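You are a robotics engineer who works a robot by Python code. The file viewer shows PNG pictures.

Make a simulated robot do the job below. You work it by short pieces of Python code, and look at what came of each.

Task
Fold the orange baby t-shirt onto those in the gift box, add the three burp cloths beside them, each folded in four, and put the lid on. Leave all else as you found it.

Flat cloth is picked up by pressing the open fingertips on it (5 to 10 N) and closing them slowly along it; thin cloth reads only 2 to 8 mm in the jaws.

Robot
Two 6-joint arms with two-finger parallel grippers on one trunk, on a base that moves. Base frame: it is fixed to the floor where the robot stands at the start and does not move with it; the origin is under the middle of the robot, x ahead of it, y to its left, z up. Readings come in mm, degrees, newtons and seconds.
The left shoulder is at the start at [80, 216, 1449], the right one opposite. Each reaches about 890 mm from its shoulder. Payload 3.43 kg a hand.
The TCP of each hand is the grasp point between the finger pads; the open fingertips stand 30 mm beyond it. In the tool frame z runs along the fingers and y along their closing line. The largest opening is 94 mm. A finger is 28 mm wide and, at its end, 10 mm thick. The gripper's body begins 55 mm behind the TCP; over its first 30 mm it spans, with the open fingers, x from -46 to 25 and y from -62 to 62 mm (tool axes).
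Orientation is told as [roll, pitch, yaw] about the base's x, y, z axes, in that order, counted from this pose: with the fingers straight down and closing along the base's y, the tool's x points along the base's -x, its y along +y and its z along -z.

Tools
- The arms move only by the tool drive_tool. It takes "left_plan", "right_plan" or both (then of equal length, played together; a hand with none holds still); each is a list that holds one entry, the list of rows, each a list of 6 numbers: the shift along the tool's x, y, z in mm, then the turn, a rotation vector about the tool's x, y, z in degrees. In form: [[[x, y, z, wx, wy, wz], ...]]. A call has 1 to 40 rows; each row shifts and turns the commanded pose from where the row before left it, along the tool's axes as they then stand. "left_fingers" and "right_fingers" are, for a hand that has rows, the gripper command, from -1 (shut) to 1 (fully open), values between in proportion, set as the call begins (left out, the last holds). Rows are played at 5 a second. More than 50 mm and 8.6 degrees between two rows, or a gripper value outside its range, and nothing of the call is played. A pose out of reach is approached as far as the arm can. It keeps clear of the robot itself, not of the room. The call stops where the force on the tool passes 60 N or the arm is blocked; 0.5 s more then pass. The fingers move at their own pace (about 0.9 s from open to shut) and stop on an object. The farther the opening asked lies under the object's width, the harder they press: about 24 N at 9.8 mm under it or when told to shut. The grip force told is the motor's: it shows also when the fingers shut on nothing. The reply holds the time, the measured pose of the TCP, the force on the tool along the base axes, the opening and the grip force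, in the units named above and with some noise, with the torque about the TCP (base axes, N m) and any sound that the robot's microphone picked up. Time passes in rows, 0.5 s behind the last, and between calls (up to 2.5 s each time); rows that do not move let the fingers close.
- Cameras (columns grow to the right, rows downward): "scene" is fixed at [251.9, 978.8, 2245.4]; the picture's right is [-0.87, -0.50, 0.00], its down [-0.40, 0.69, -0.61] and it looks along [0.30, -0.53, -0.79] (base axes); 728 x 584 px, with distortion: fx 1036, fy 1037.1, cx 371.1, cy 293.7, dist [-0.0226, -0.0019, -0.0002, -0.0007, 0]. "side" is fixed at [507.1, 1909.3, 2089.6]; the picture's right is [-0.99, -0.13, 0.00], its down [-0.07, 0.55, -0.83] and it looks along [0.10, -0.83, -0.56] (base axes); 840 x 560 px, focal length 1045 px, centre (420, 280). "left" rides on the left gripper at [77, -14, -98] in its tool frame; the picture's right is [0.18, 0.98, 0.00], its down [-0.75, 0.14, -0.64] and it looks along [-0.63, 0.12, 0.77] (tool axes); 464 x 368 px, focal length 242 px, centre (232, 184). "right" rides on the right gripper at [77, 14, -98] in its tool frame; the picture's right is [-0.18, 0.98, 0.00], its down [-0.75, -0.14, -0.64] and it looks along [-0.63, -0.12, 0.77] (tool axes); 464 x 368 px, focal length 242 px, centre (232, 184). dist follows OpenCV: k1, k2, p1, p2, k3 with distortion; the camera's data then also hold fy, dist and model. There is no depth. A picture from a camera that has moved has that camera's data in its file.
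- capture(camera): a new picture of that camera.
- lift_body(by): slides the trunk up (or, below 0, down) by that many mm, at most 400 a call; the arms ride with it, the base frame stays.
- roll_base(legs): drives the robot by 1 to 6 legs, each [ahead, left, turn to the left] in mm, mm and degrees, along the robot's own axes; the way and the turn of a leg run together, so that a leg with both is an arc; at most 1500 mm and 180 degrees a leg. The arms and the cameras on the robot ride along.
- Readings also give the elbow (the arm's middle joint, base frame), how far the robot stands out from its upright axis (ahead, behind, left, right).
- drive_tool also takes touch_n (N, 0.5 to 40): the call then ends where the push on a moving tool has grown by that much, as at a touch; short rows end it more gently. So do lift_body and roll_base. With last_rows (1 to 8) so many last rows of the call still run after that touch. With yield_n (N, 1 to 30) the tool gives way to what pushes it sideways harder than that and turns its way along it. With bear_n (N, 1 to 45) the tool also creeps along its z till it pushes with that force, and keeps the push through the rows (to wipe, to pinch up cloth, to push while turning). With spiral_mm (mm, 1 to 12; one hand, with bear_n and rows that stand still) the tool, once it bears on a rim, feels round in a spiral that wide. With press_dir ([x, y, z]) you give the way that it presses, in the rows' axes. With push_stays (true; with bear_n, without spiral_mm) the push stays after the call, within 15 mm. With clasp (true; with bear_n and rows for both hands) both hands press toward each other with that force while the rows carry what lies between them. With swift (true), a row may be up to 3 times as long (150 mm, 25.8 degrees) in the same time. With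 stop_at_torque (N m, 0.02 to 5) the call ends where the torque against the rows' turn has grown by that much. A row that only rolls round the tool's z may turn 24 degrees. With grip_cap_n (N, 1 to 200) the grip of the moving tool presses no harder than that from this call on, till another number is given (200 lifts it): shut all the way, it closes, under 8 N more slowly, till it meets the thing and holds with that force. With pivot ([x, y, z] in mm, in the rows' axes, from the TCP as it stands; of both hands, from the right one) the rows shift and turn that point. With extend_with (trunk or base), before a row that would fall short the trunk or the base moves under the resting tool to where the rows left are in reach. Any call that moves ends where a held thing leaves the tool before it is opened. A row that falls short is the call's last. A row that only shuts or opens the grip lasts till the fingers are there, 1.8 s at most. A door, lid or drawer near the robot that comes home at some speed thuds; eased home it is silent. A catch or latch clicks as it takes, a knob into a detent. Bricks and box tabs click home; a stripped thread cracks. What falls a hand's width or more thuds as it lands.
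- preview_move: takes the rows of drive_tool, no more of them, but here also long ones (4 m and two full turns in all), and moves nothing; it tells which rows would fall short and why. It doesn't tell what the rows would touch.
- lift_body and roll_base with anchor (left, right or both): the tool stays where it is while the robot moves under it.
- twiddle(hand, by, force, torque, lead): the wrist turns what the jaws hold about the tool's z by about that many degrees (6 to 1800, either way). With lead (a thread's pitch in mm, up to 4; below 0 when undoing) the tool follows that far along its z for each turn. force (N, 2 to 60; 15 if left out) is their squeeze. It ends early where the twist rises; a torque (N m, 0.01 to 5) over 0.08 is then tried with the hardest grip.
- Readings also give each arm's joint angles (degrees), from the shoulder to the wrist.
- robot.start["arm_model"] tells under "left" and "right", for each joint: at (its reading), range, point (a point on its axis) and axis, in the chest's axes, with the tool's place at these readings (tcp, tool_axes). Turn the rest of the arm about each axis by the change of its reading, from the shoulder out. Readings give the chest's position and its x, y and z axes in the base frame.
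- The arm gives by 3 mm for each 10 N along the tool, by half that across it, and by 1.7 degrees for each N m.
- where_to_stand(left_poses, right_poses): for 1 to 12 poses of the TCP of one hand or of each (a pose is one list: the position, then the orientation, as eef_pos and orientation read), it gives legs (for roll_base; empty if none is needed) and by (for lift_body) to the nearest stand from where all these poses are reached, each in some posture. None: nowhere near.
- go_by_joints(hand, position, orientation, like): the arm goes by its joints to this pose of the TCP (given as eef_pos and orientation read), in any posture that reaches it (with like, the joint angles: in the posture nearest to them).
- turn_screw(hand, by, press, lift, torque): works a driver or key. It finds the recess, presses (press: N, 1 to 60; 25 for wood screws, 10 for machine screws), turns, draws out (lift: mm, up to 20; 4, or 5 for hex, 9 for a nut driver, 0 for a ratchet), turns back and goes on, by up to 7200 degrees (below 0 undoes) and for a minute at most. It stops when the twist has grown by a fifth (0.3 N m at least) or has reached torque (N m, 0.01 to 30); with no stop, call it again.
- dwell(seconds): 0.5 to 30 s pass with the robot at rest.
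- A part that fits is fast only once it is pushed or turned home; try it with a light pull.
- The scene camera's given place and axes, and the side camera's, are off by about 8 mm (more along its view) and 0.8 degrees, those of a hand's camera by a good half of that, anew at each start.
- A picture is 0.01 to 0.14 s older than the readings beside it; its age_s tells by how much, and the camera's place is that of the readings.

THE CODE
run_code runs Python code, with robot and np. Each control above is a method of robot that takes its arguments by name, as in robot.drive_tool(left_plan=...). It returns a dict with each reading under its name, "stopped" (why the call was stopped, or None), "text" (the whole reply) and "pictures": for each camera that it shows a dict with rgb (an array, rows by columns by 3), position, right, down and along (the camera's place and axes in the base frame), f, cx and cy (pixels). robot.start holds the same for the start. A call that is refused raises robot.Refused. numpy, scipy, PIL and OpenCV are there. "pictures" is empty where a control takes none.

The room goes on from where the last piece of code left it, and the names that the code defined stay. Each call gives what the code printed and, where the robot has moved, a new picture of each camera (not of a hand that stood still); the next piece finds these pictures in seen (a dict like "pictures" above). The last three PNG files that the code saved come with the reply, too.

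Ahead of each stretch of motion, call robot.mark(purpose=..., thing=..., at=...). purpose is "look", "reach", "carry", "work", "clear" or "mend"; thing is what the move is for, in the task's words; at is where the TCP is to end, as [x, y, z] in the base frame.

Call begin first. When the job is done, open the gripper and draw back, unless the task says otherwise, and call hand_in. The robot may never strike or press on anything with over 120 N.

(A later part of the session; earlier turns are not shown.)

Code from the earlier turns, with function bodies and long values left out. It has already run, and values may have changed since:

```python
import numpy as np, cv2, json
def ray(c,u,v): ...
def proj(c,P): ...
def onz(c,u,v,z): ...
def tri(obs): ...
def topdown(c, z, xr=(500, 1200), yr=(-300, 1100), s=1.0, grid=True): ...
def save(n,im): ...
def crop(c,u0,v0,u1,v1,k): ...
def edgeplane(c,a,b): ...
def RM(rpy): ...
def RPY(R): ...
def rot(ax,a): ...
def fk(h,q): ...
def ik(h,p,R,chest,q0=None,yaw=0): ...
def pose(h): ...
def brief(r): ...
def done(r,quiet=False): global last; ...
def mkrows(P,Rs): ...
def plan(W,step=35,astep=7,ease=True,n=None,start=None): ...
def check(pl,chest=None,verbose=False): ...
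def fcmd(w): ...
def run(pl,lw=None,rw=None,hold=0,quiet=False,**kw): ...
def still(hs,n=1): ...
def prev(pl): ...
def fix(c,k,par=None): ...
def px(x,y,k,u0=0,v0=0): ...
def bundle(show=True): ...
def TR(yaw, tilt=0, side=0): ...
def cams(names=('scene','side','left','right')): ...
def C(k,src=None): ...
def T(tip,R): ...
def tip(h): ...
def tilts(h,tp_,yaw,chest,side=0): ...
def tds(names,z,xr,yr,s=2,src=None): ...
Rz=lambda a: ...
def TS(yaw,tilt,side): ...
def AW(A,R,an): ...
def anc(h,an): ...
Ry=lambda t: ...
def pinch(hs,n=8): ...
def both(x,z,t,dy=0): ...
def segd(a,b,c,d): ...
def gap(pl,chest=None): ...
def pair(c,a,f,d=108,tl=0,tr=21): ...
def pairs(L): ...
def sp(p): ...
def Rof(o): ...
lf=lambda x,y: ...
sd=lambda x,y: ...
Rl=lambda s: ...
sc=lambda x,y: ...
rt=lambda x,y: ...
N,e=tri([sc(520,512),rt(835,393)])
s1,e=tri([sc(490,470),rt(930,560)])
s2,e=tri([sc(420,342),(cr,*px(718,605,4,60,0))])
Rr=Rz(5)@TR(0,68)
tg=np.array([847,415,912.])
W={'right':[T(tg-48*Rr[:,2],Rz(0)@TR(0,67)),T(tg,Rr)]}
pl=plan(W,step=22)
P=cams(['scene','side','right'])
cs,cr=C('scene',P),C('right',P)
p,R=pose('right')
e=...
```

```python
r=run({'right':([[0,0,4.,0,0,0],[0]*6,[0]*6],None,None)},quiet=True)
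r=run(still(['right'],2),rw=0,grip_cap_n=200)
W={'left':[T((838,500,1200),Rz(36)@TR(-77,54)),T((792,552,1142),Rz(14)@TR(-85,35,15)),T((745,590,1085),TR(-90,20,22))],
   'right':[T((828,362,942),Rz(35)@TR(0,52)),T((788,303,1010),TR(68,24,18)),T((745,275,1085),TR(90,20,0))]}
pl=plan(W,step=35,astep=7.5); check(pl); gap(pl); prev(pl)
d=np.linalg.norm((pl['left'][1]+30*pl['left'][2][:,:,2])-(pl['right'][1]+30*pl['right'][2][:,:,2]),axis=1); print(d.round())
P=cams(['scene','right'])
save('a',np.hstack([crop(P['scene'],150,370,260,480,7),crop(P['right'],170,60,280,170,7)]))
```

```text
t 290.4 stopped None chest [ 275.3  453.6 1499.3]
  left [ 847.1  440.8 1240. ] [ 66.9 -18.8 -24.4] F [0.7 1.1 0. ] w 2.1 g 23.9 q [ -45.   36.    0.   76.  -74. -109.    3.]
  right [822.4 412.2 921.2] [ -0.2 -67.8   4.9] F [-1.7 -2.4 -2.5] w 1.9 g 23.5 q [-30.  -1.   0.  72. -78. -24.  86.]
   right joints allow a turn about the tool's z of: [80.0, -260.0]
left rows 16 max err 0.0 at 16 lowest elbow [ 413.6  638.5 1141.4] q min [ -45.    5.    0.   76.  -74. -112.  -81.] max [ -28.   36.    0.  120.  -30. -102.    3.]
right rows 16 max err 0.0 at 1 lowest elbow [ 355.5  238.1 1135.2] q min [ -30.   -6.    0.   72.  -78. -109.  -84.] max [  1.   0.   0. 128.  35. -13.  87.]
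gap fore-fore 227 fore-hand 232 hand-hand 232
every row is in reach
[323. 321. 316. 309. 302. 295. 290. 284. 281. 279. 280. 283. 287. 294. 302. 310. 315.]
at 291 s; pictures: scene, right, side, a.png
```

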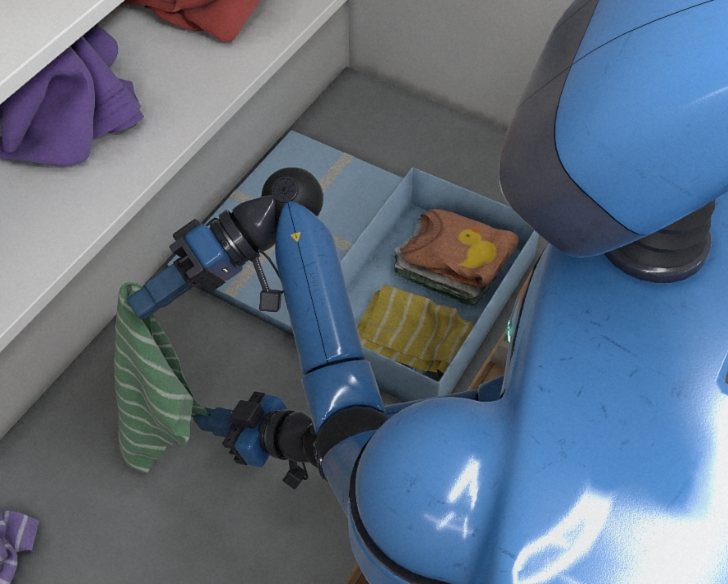

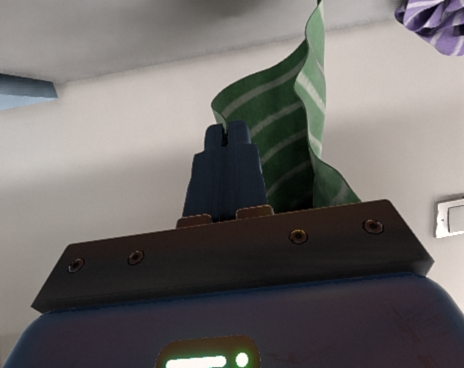

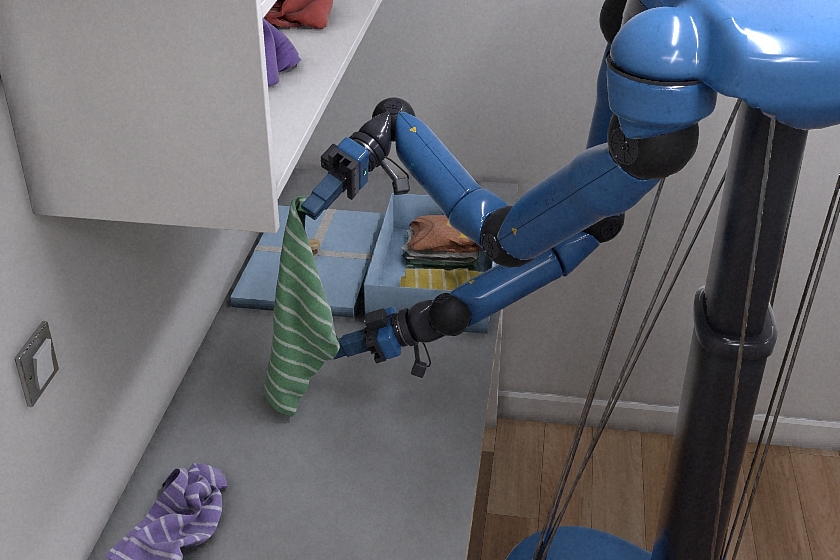

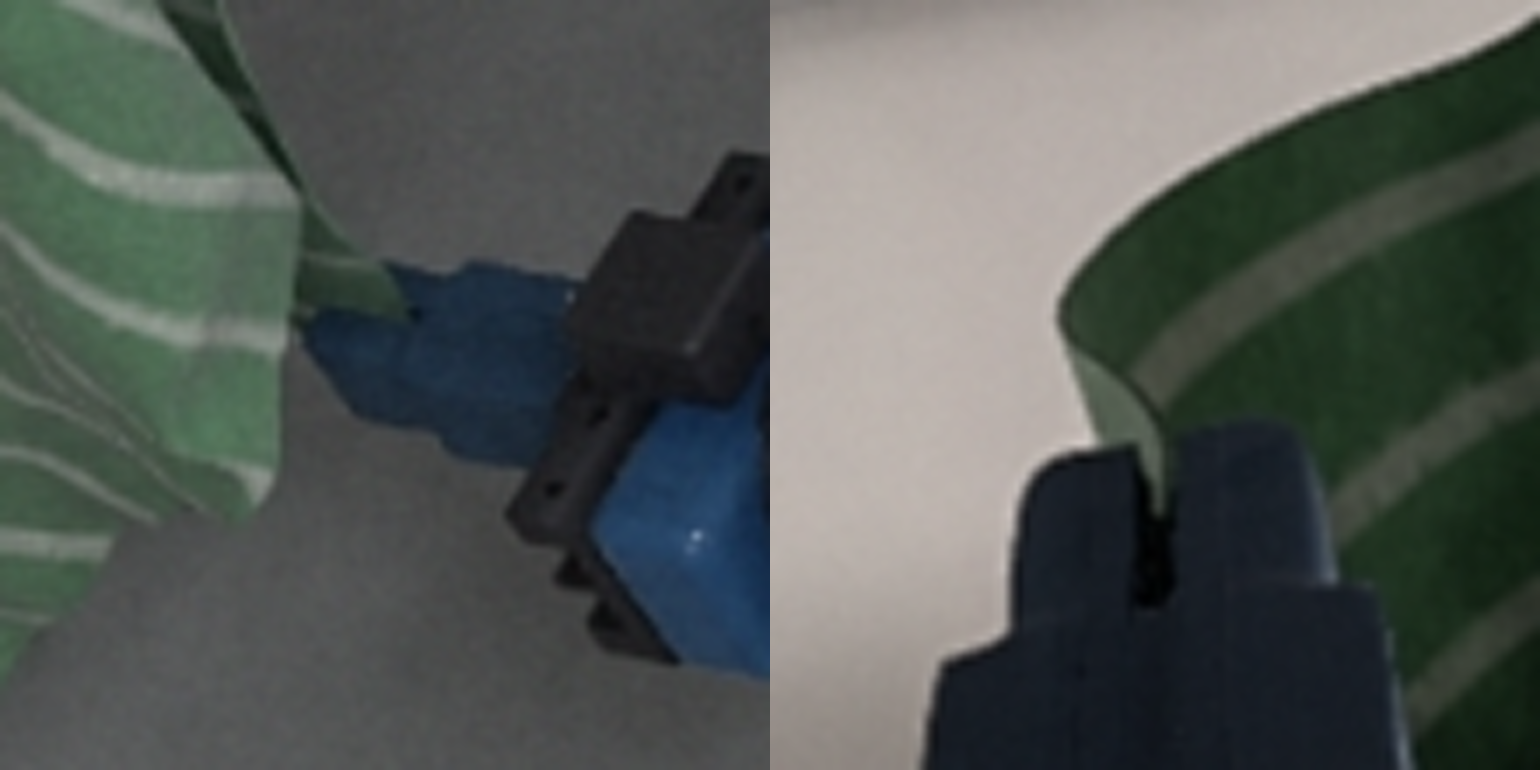

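```python
robot.mark(purpose='work',thing='green burp cloth',at=[735,432,1113])
r=run(pl)
r=done(robot.dwell(seconds=1.0),True)
P=cams(); GC=P
save('a',np.hstack([crop(P['scene'],100,250,380,584,3),crop(P['side'],280,180,480,514,3)]))
save('b',np.hstack([crop(P['left'],0,0,464,300,2),crop(P['right'],0,0,464,300,2)]))
```

```text
t 294.6 stopped None chest [ 275.2  453.8 1499.3]
  left [ 734.4  579.9 1110.8] [ 19.9  21.9 -89.8] F [ 0.9 -0.1 -0.3] w 2.0 g 24.0 q [ -28.    5.    0.  120.  -30. -112.  -81.]
  right [ 735.6  274.7 1113.6] [-19.8  -0.2  90. ] F [ 0.5 -2.1 -0.2] w 1.9 g 23.4 q [  -6.    1.    0.  128.   -2. -109.  -84.]
   left joints allow a turn about the tool's z of: [90.0, -250.0] | right joints allow a turn about the tool's z of: [250.0, -80.0]
at 296 s; pictures: scene, right, left, side, a.png, b.png
```

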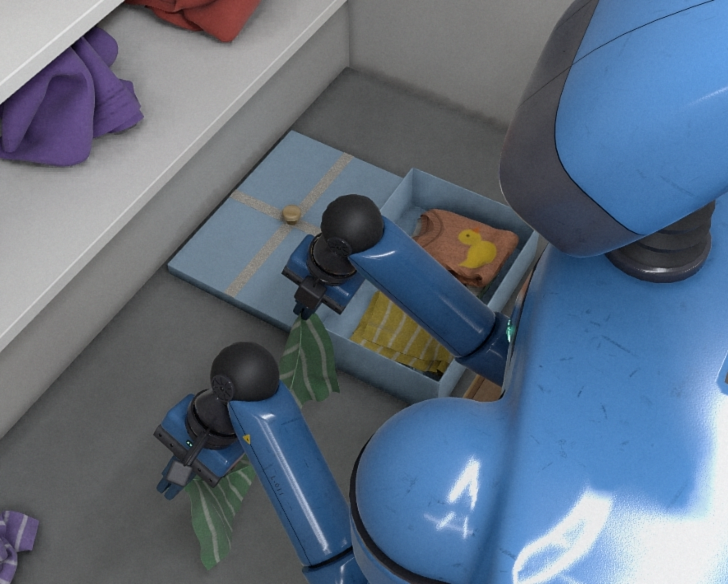

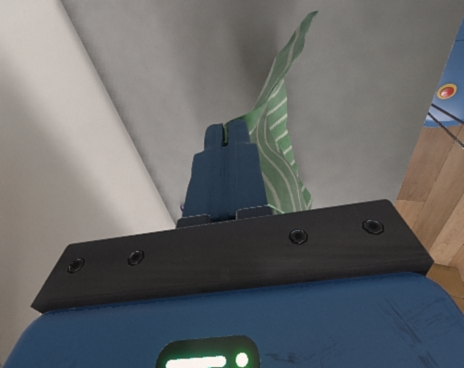

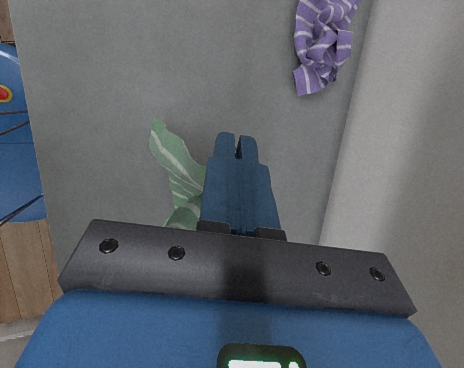

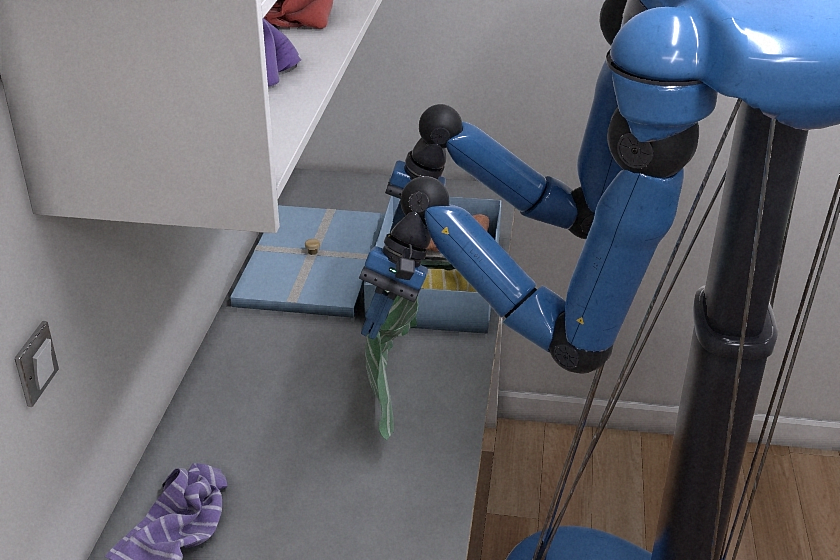

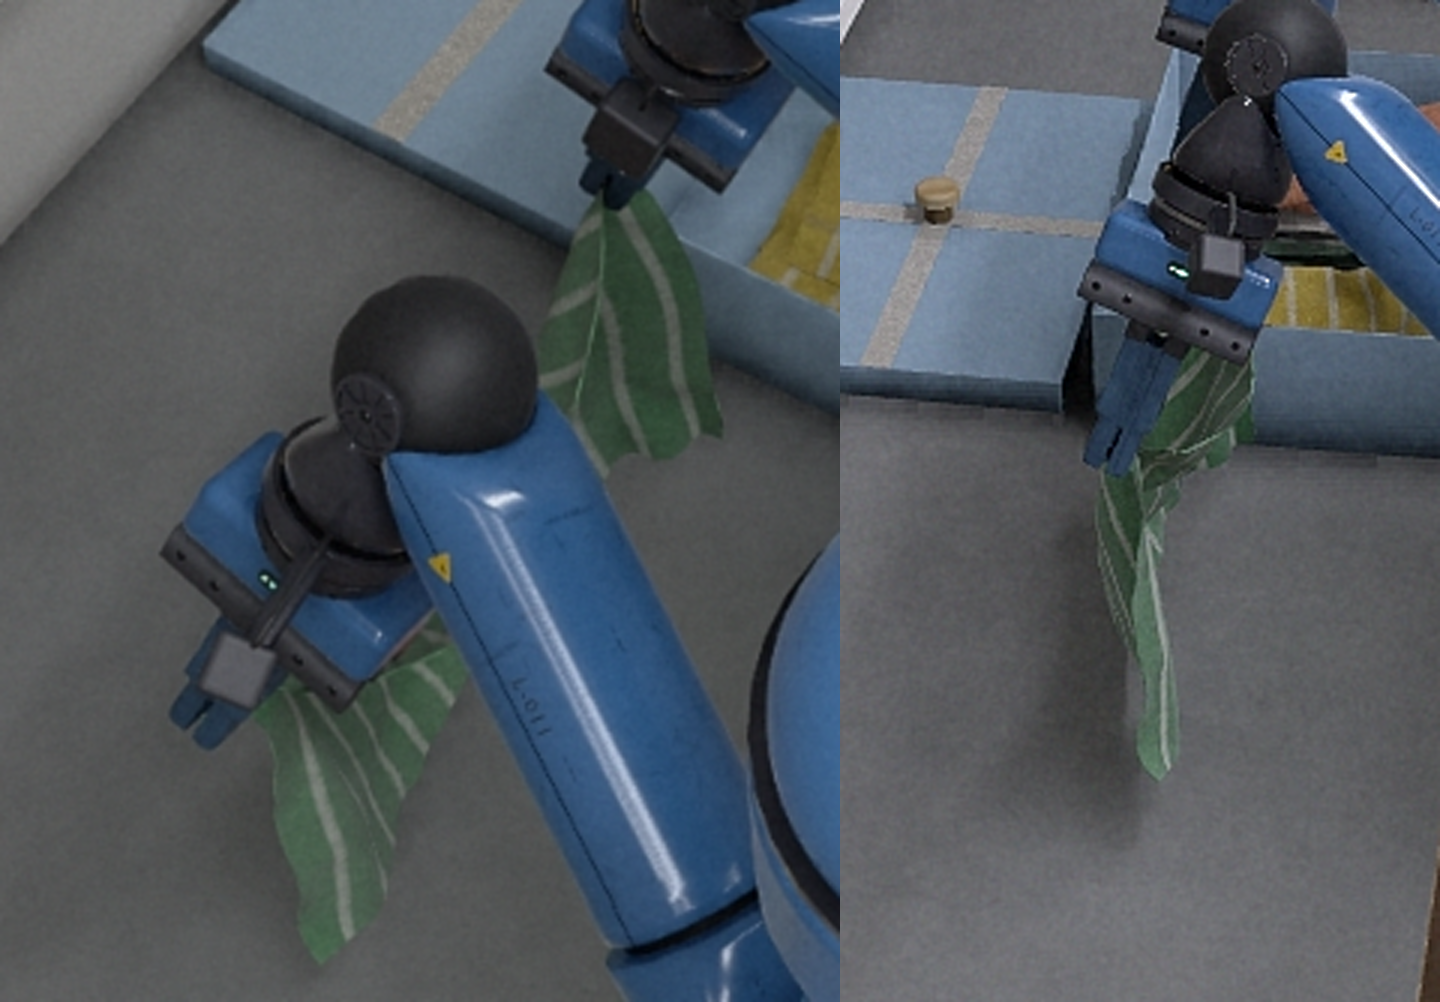

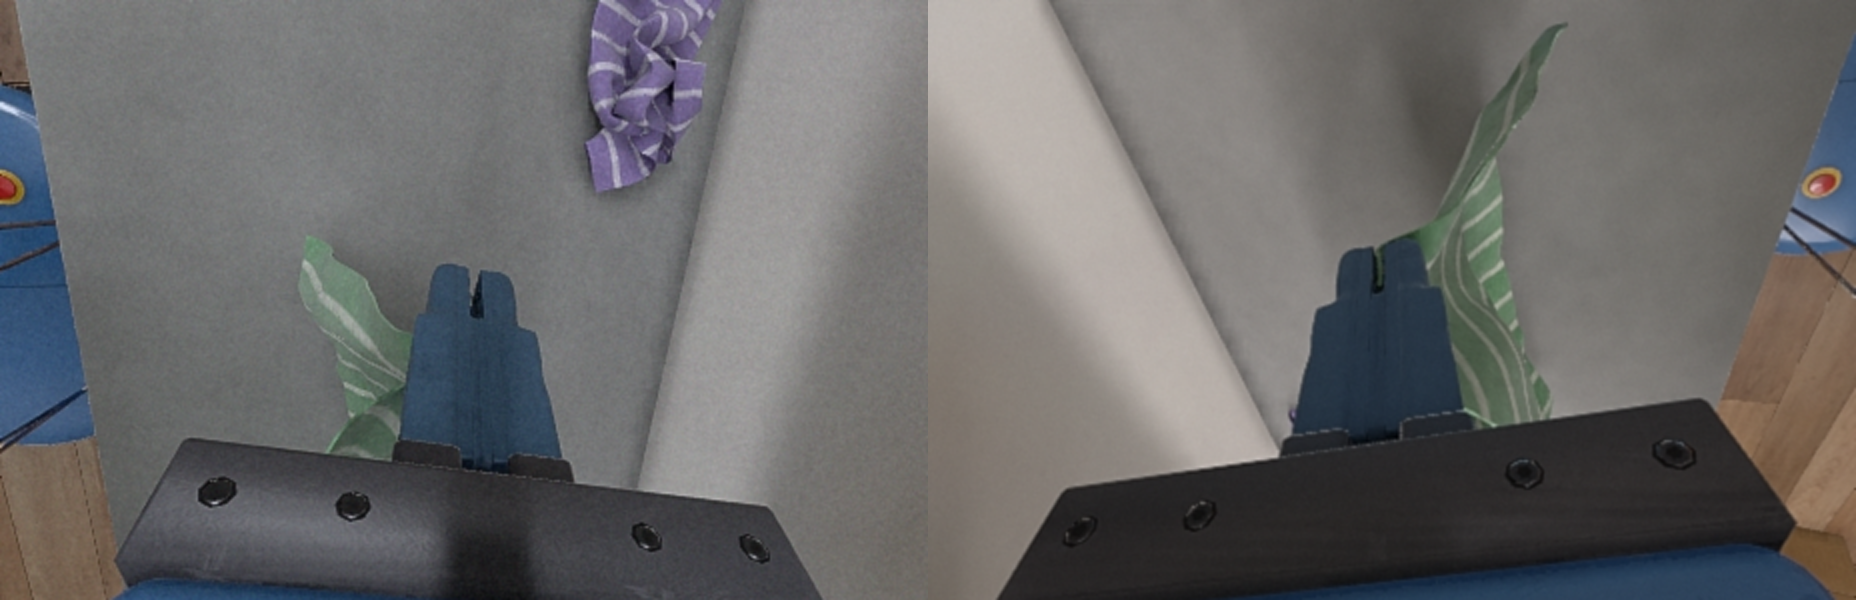

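```python
cs,cd,cl,cr=[C(k,P) for k in ['scene','side','left','right']]
sd=lambda x,y:(cd,*px(x-840,y,3,280,180)); sc=lambda x,y:(cs,*px(x,y,3,100,250)); lf=lambda x,y:(cl,*px(x,y,2)); rt=lambda x,y:(cr,*px(x-928,y,2))
print(tri([sc(320,963),sd(1160,778),lf(308,237)]),tri([sc(722,436),rt(1567,23)]))
W={'left':[T((745,606,1085),TR(-90,20,22))],'right':[T((745,259,1085),TR(90,20,0))]}
pl=plan(W,n=8,ease=False); check(pl)
r=run(pl,touch_n=5)
print(tip('left'),tip('right'))
P=cams(); GC=P
save('a',np.hstack([crop(P['scene'],100,250,380,584,3),crop(P['side'],280,180,480,514,3)]))
save('b',np.hstack([crop(P['left'],0,0,464,300,2),crop(P['right'],0,0,464,300,2)]))
```

```text
(array([718.4, 591.2, 867.1]), [1.1, 0.7, 1.8]) (array([711.1, 247.2, 853.3]), [3.3, 3.3])
left rows 8 max err 0.0 at 0 lowest elbow [ 409.   643.8 1140.2] q min [ -28.    4.    0.  120.  -30. -112.  -83.] max [ -25.    5.    0.  121.  -30. -111.  -81.]
right rows 8 max err 0.0 at 0 lowest elbow [ 393.7  240.8 1137.2] q min [  -6.    0.    0.  128.   -2. -109.  -87.] max [  -4.    1.    0.  128.   -1. -109.  -84.]
t 299.6 stopped None chest [ 275.1  453.7 1499.3]
  left [ 735.4  595.8 1110.7] [ 20.   21.8 -90.2] F [ 0.7 -0.2 -0.1] w 2.0 g 23.5 q [ -25.    4.    0.  121.  -30. -111.  -83.]
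  right [ 734.4  259.1 1113.3] [-20.    0.1  89.9] F [ 0.9 -0.7 -0.3] w 1.9 g 24.0 q [  -4.    0.    0.  128.   -2. -109.  -87.]
   left joints allow a turn about the tool's z of: [80.0, -250.0] | right joints allow a turn about the tool's z of: [250.0, -80.0]
[ 745.7  606.2 1084.5] [ 744.7  259.  1085.1]
at 300 s; pictures: scene, right, left, side, a.png, b.png
```

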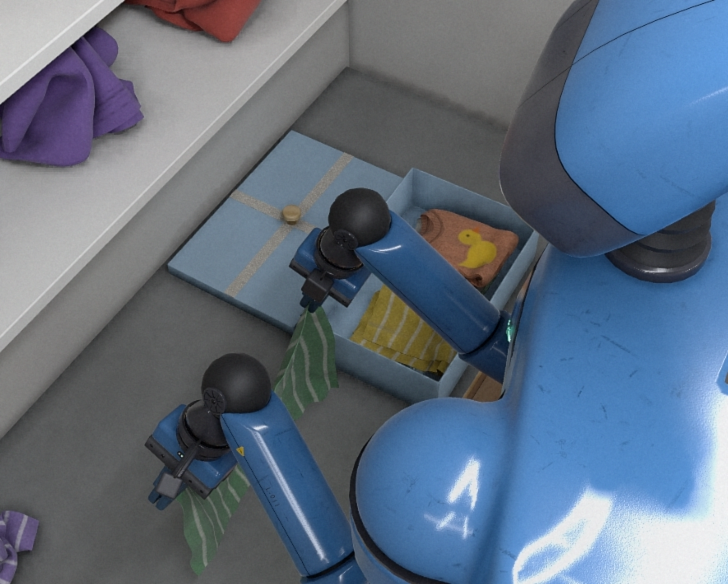

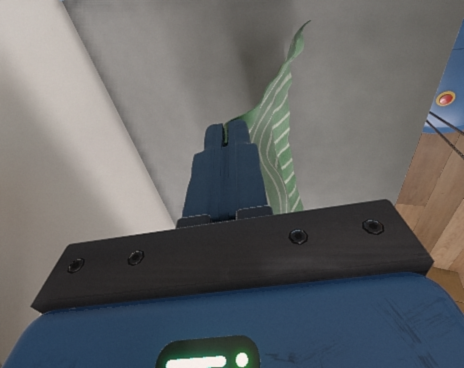

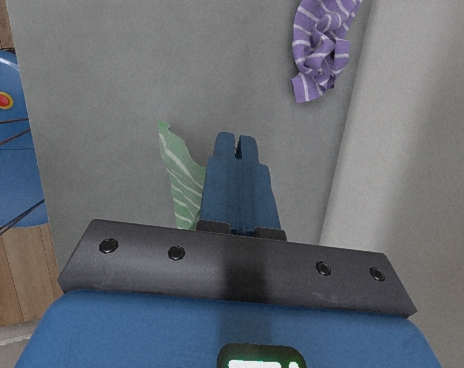

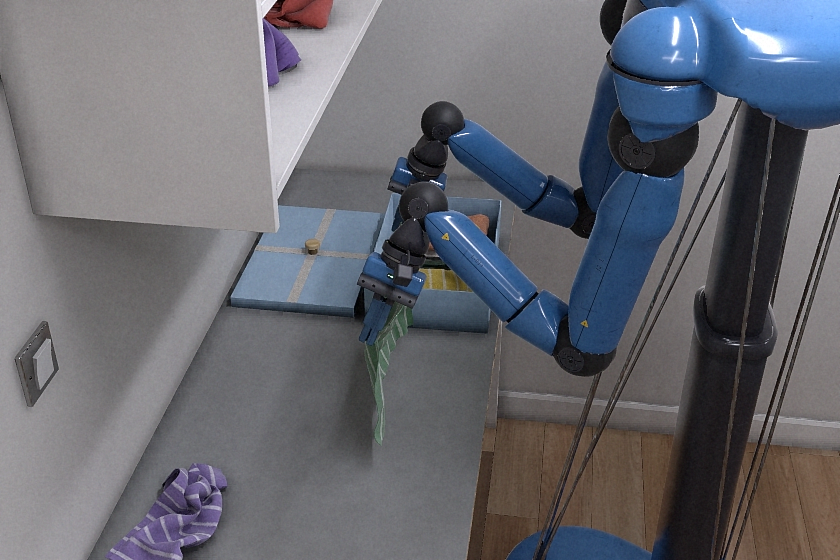

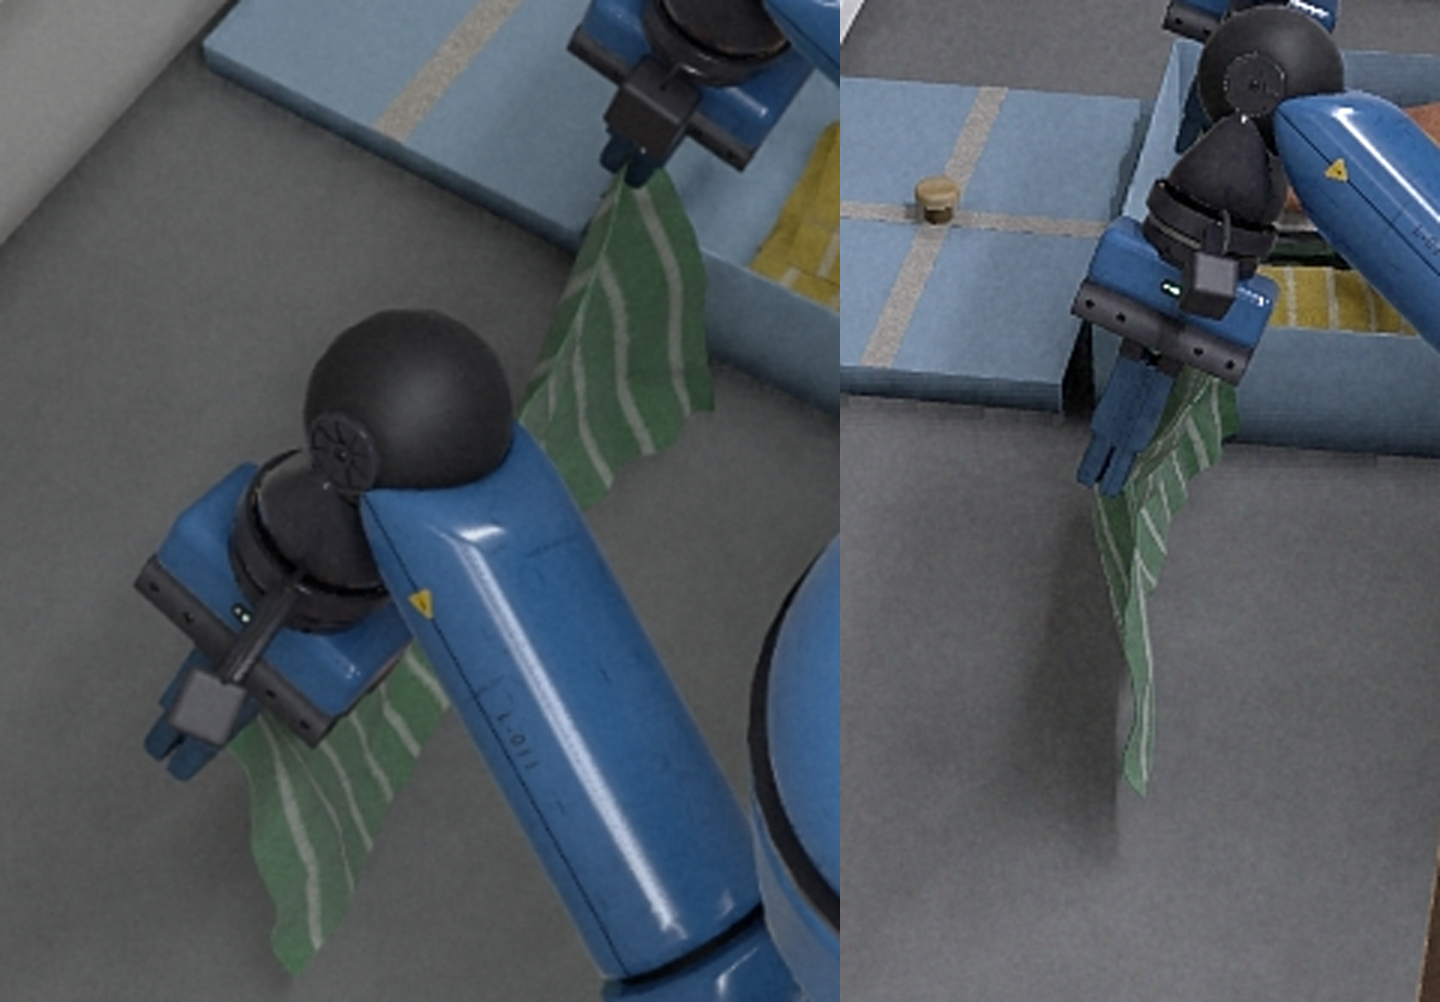

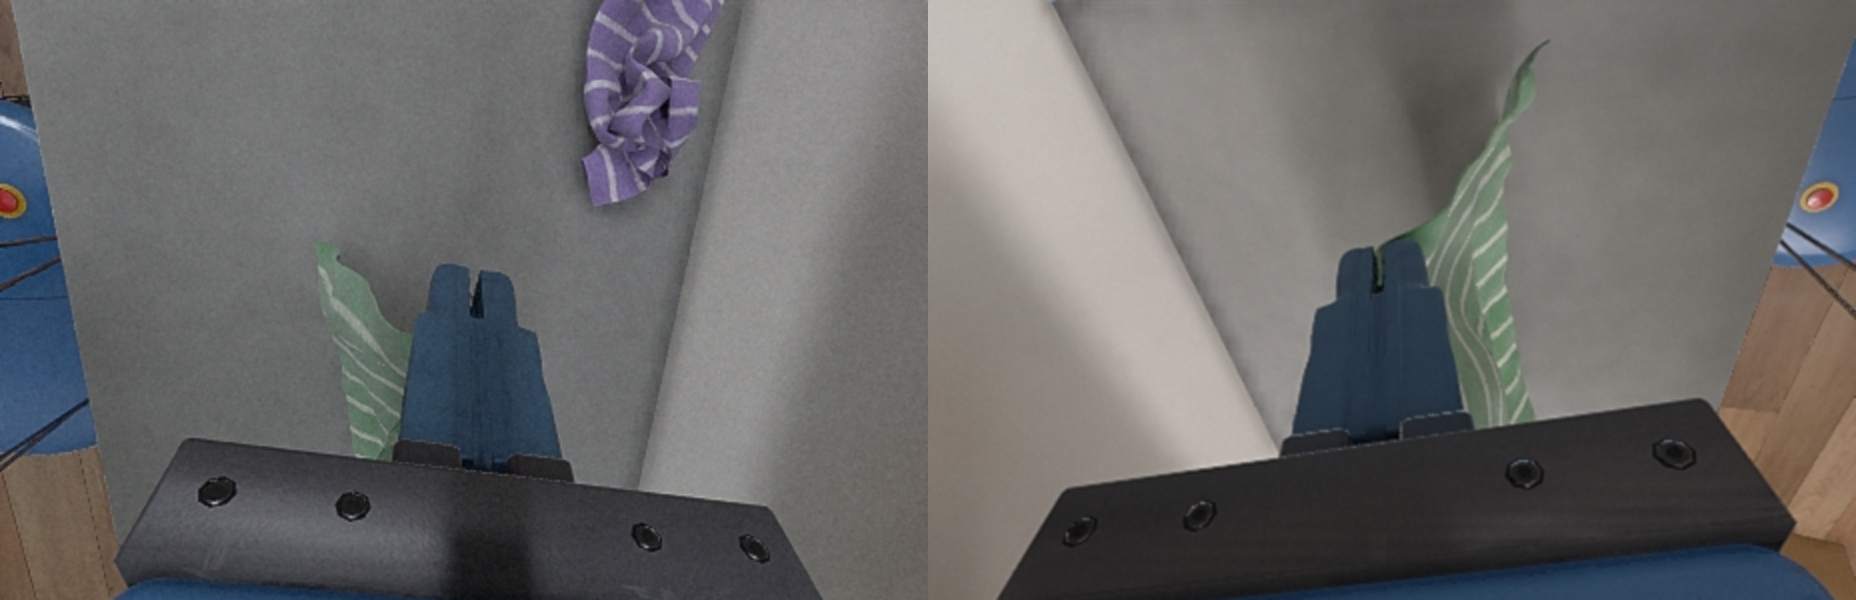

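```python
P=cams()
cs,cd,cl,cr=[C(k,P) for k in ['scene','side','left','right']]
sd=lambda x,y:(cd,*px(x-840,y,3,280,180)); sc=lambda x,y:(cs,*px(x,y,3,100,250)); lf=lambda x,y:(cl,*px(x,y,2)); rt=lambda x,y:(cr,*px(x-928,y,2))
print(tri([sc(297,975),sd(1143,796),lf(320,241)]),tri([sc(714,410),rt(1548,40)]))
save('a',np.hstack([crop(P['scene'],255,290,355,440,6),crop(P['side'],345,290,425,440,6),crop(P['right'],220,70,320,220,6)]))
```

```text
(array([726.6, 602.4, 862.9]), [1.7, 0.8, 1.5]) (array([721.6, 236.3, 855.5]), [2.6, 2.6])
at 300 s; pictures: a.png
```

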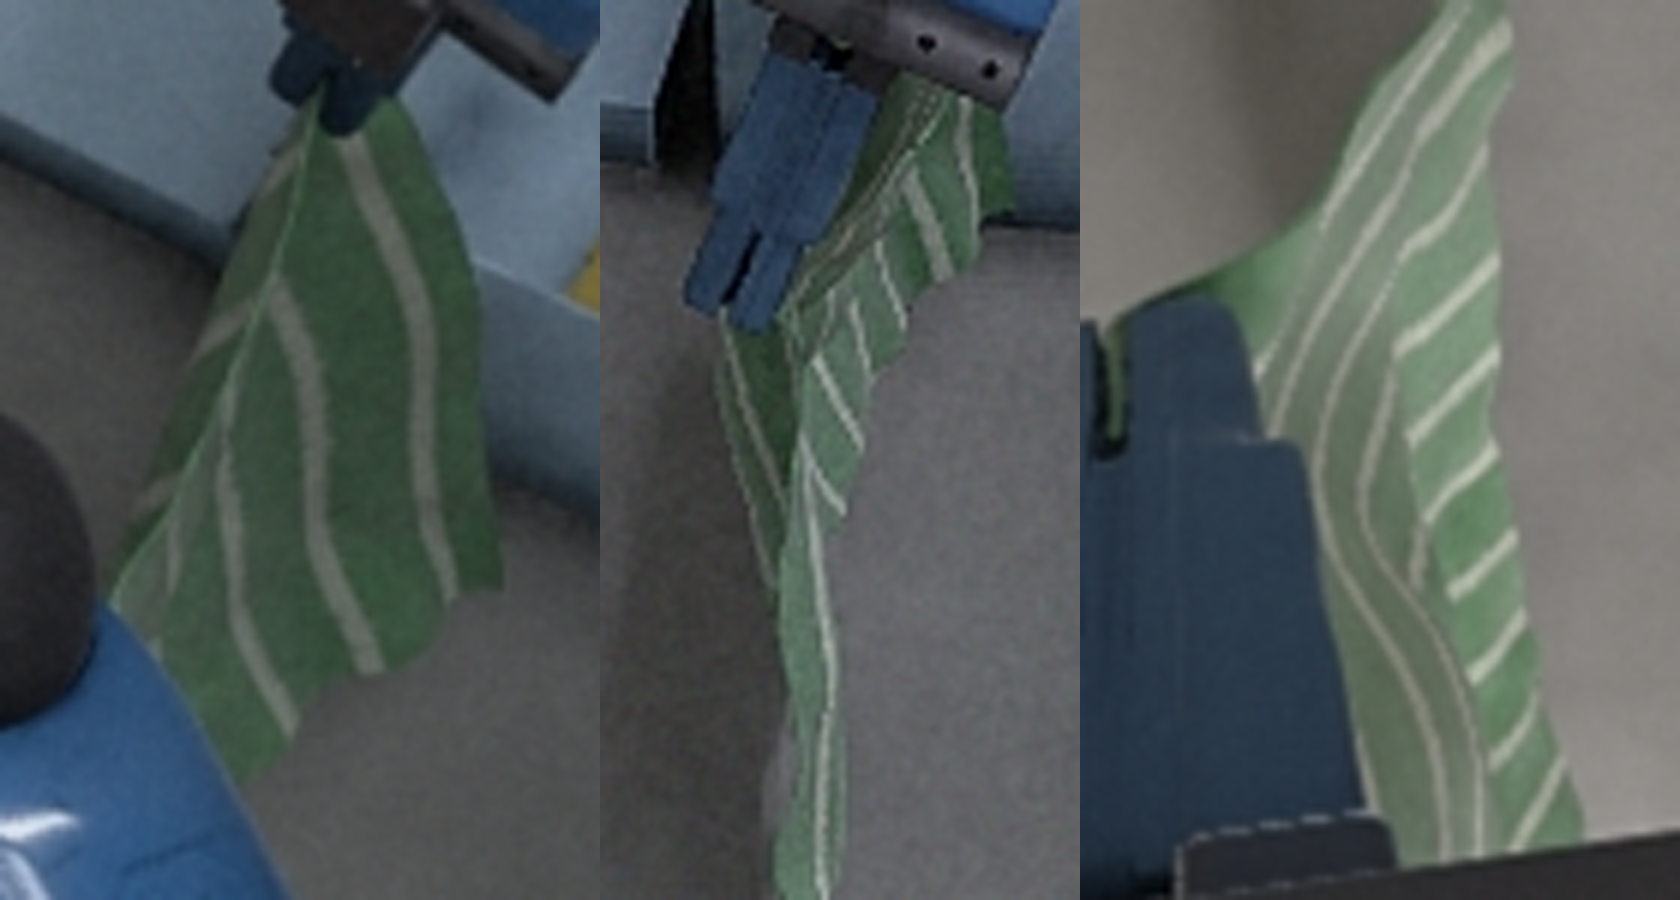

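```python
yl,yr=610,254
def bothg(x,z,t,s=22,dy=0,dz=-5): return T((x,yl+dy,z+dz),TR(-90,t,s)),T((x,yr+dy,z),TR(90,t))
def WW(f,pts): 
    w=[f(*p) for p in pts]; return {'left':[a for a,b in w],'right':[b for a,b in w]}
pl=plan(WW(bothg,[(770,1068,17),(786,1046,14)]),step=14); check(pl)
robot.mark(purpose='work',thing='green burp cloth',at=[612,430,935])
r=run(pl)
if abs(r['left_contact_force'][1])<9 and r['left_width']>1 and r['right_width']>1:
    pl=plan(WW(bothg,[(780,1030,12),(747,1005,10),(694,968,7),(644,930,4),(614,905,2)]),step=20); check(pl)
    r=run(pl)
P=cams()
save('a',tds(['scene','side'],802,(540,900),(150,700),1.5,P))
save('b',np.hstack([crop(P['left'],0,0,464,300,2),crop(P['right'],0,0,464,300,2)]))
```

```text
left rows 6 max err 0.0 at 4 lowest elbow [ 408.8  644.1 1140.2] q min [ -25.    4.    0.  106.  -30. -111.  -83.] max [ -21.   10.    0.  121.  -27. -108.  -82.]
right rows 6 max err 0.0 at 0 lowest elbow [ 393.4  240.8 1137.2] q min [  -4.    0.    0.  113.   -2. -109.  -88.] max [  -2.    7.    0.  128.   -1. -107.  -87.]
t 301.6 stopped None chest [ 275.2  453.7 1499.4]
  left [ 778.1  598.8 1068.3] [ 14.3  22.4 -90.1] F [0.3 0.1 1.2] w 2.0 g 23.4 q [ -22.   10.    0.  106.  -27. -107.  -82.]
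  right [ 778.9  253.  1075.4] [-14.2   0.1  90.1] F [-1.2 -2.3 -1.1] w 1.9 g 23.8 q [  -2.    7.    0.  114.   -1. -106.  -88.]
   left joints allow a turn about the tool's z of: [90.0, -250.0] | right joints allow a turn about the tool's z of: [260.0, -80.0]
left rows 13 max err 0.0 at 4 lowest elbow [ 358.1  667.7 1135.3] q min [ -31.  -10.    0.  103.  -27. -107.  -82.] max [ -21.   10.    0.  106.  -20. -102.  -63.]
right rows 13 max err 0.0 at 12 lowest elbow [ 353.6  238.1 1135.3] q min [  -3.  -17.    0.  111.   -1. -106.  -88.] max [ -2.   7.   0. 115.  -0. -94. -86.]
t 304.8 stopped None chest [ 275.   453.8 1499.4]
  left [612.1 598.2 929.2] [  1.7  21.8 -89.9] F [ 0.8  0.5 -0.2] w 2.0 g 23.7 q [ -30.  -10.    0.  104.  -20. -103.  -63.]
  right [612.1 254.8 934.6] [-1.9  0.  89.8] F [-1.7 -1.1  0.9] w 1.9 g 23.8 q [ -4. -17.   0. 113.  -0. -94. -86.]
   left joints allow a turn about the tool's z of: [110.0, -230.0] | right joints allow a turn about the tool's z of: [250.0, -80.0]
at 305 s; pictures: scene, right, left, side, a.png, b.png
```

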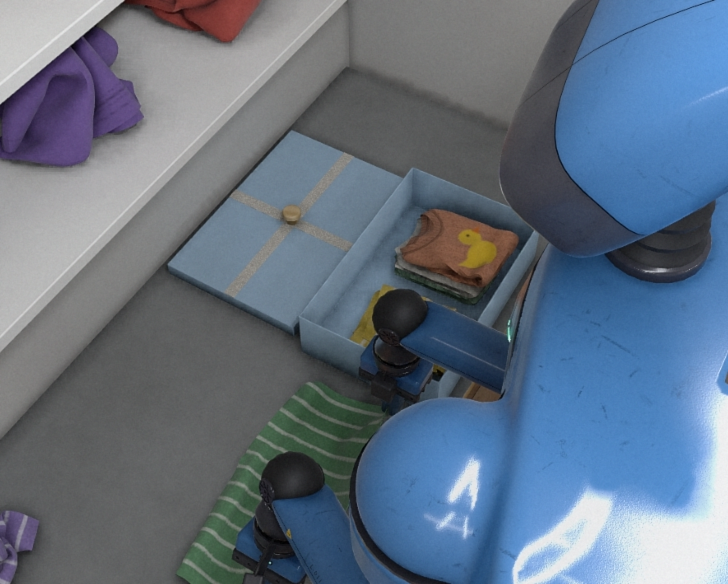

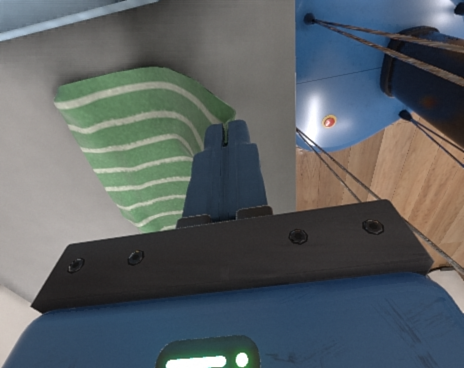

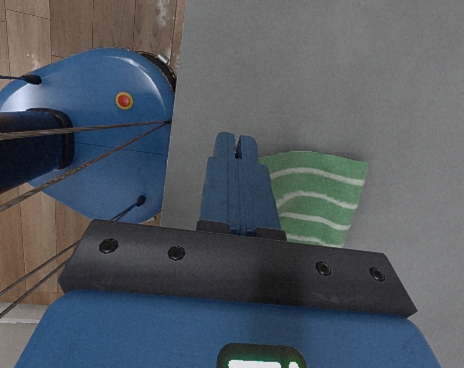

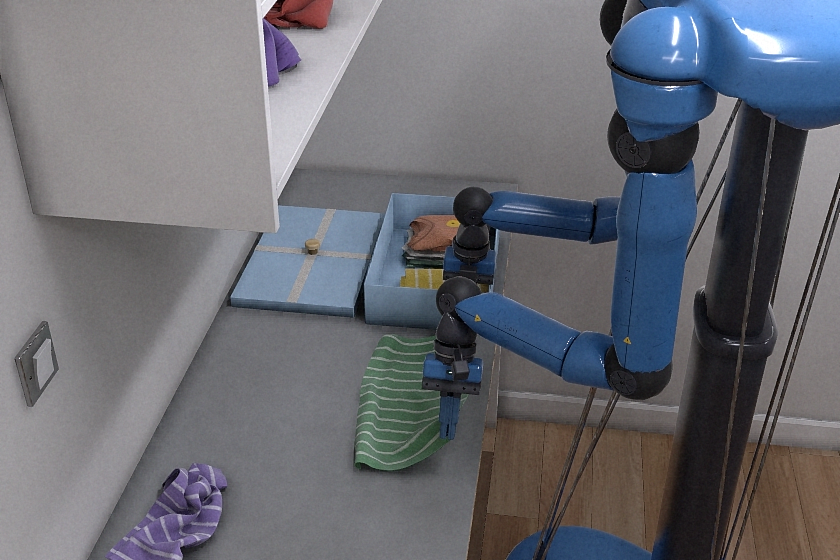

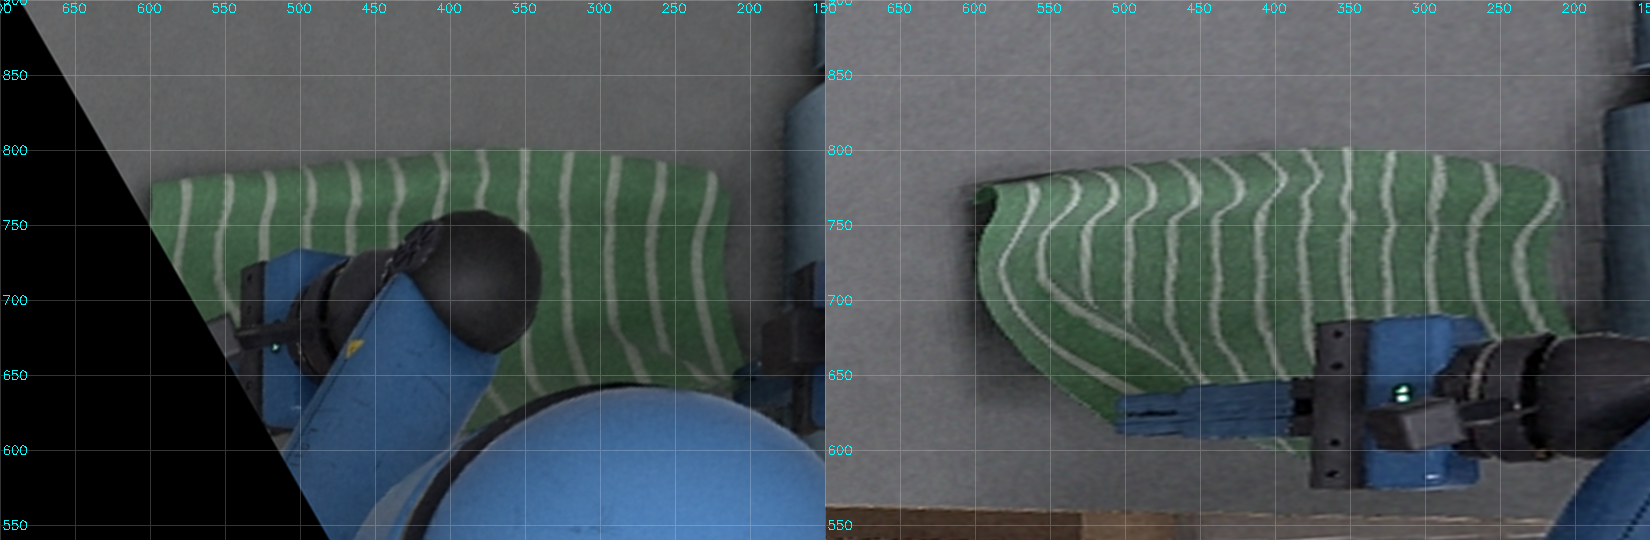

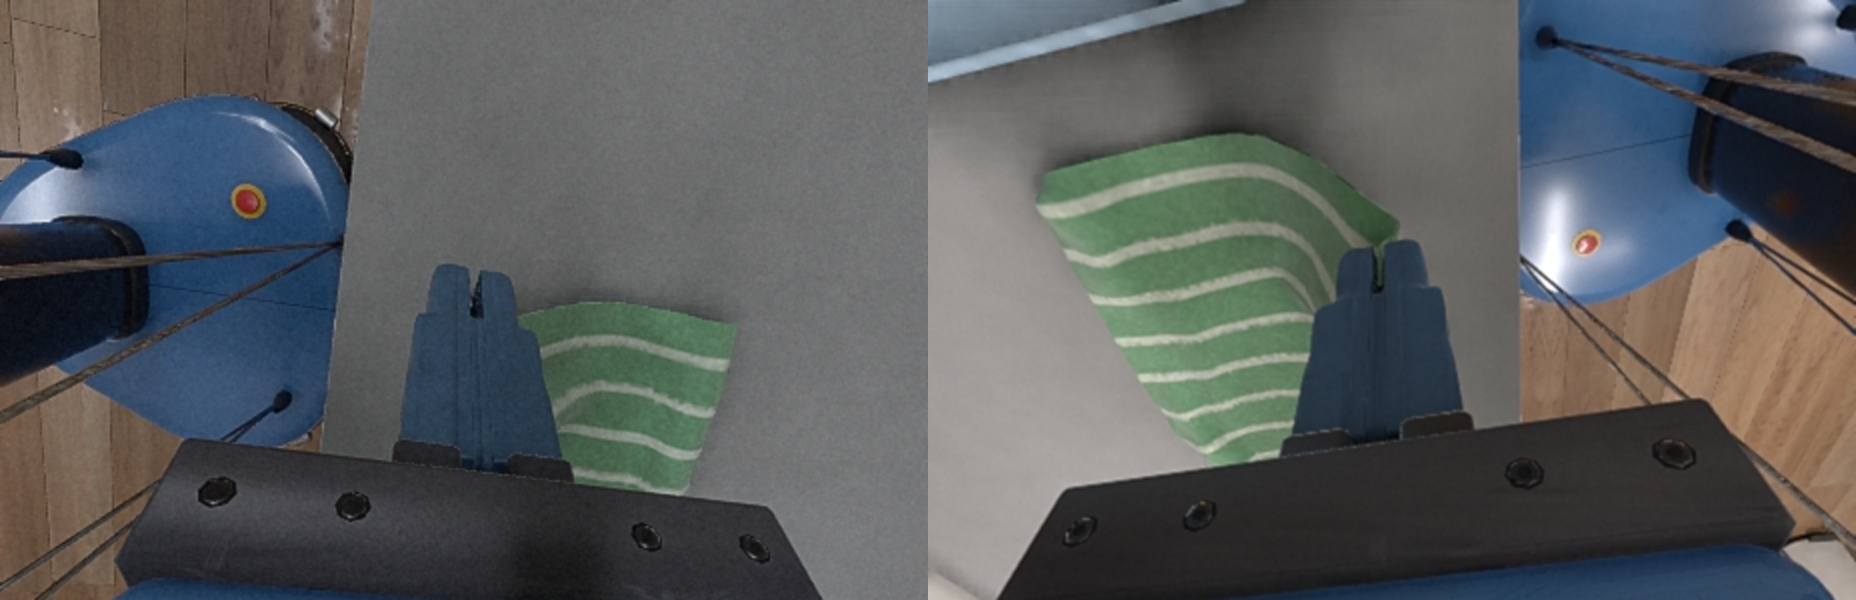

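```python
pl=plan(WW(bothg,[(590,903,2),(566,903,2)]),step=12); check(pl); prev(pl)
robot.mark(purpose='work',thing='green burp cloth',at=[565,430,932])
r=run(pl)
P=cams()
save('a',tds(['scene','side'],802,(540,900),(150,700),1.5,P))
save('b',np.hstack([crop(P['left'],0,0,464,300,2),crop(P['right'],0,0,464,300,2)]))
```

```text
left rows 6 max err 0.0 at 0 lowest elbow [ 330.6  683.5 1136.3] q min [ -36.  -16.    0.  104.  -20. -103.  -63.] max [ -30.  -10.    0.  108.  -19. -102.  -57.]
right rows 6 max err 0.0 at 4 lowest elbow [ 286.3  233.7 1141.9] q min [ -4. -24.   0. 113.  -0. -94. -86.] max [ -4. -17.   0. 118.  -0. -92. -86.]
every row is in reach
t 306.5 stopped None chest [ 274.8  453.7 1499.3]
  left [564.7 599.3 925.7] [  2.2  22.1 -89.8] F [ 0.9 -0.4  1.1] w 2.0 g 23.9 q [ -36.  -17.    0.  109.  -20. -103.  -57.]
  right [565.9 253.7 933.4] [-1.9  0.  90.3] F [ 0.1 -2.1 -0.7] w 1.9 g 24.0 q [ -4. -24.   0. 118.  -0. -92. -86.]
   left joints allow a turn about the tool's z of: [110.0, -230.0] | right joints allow a turn about the tool's z of: [250.0, -80.0]
at 306 s; pictures: scene, right, left, side, a.png, b.png
```

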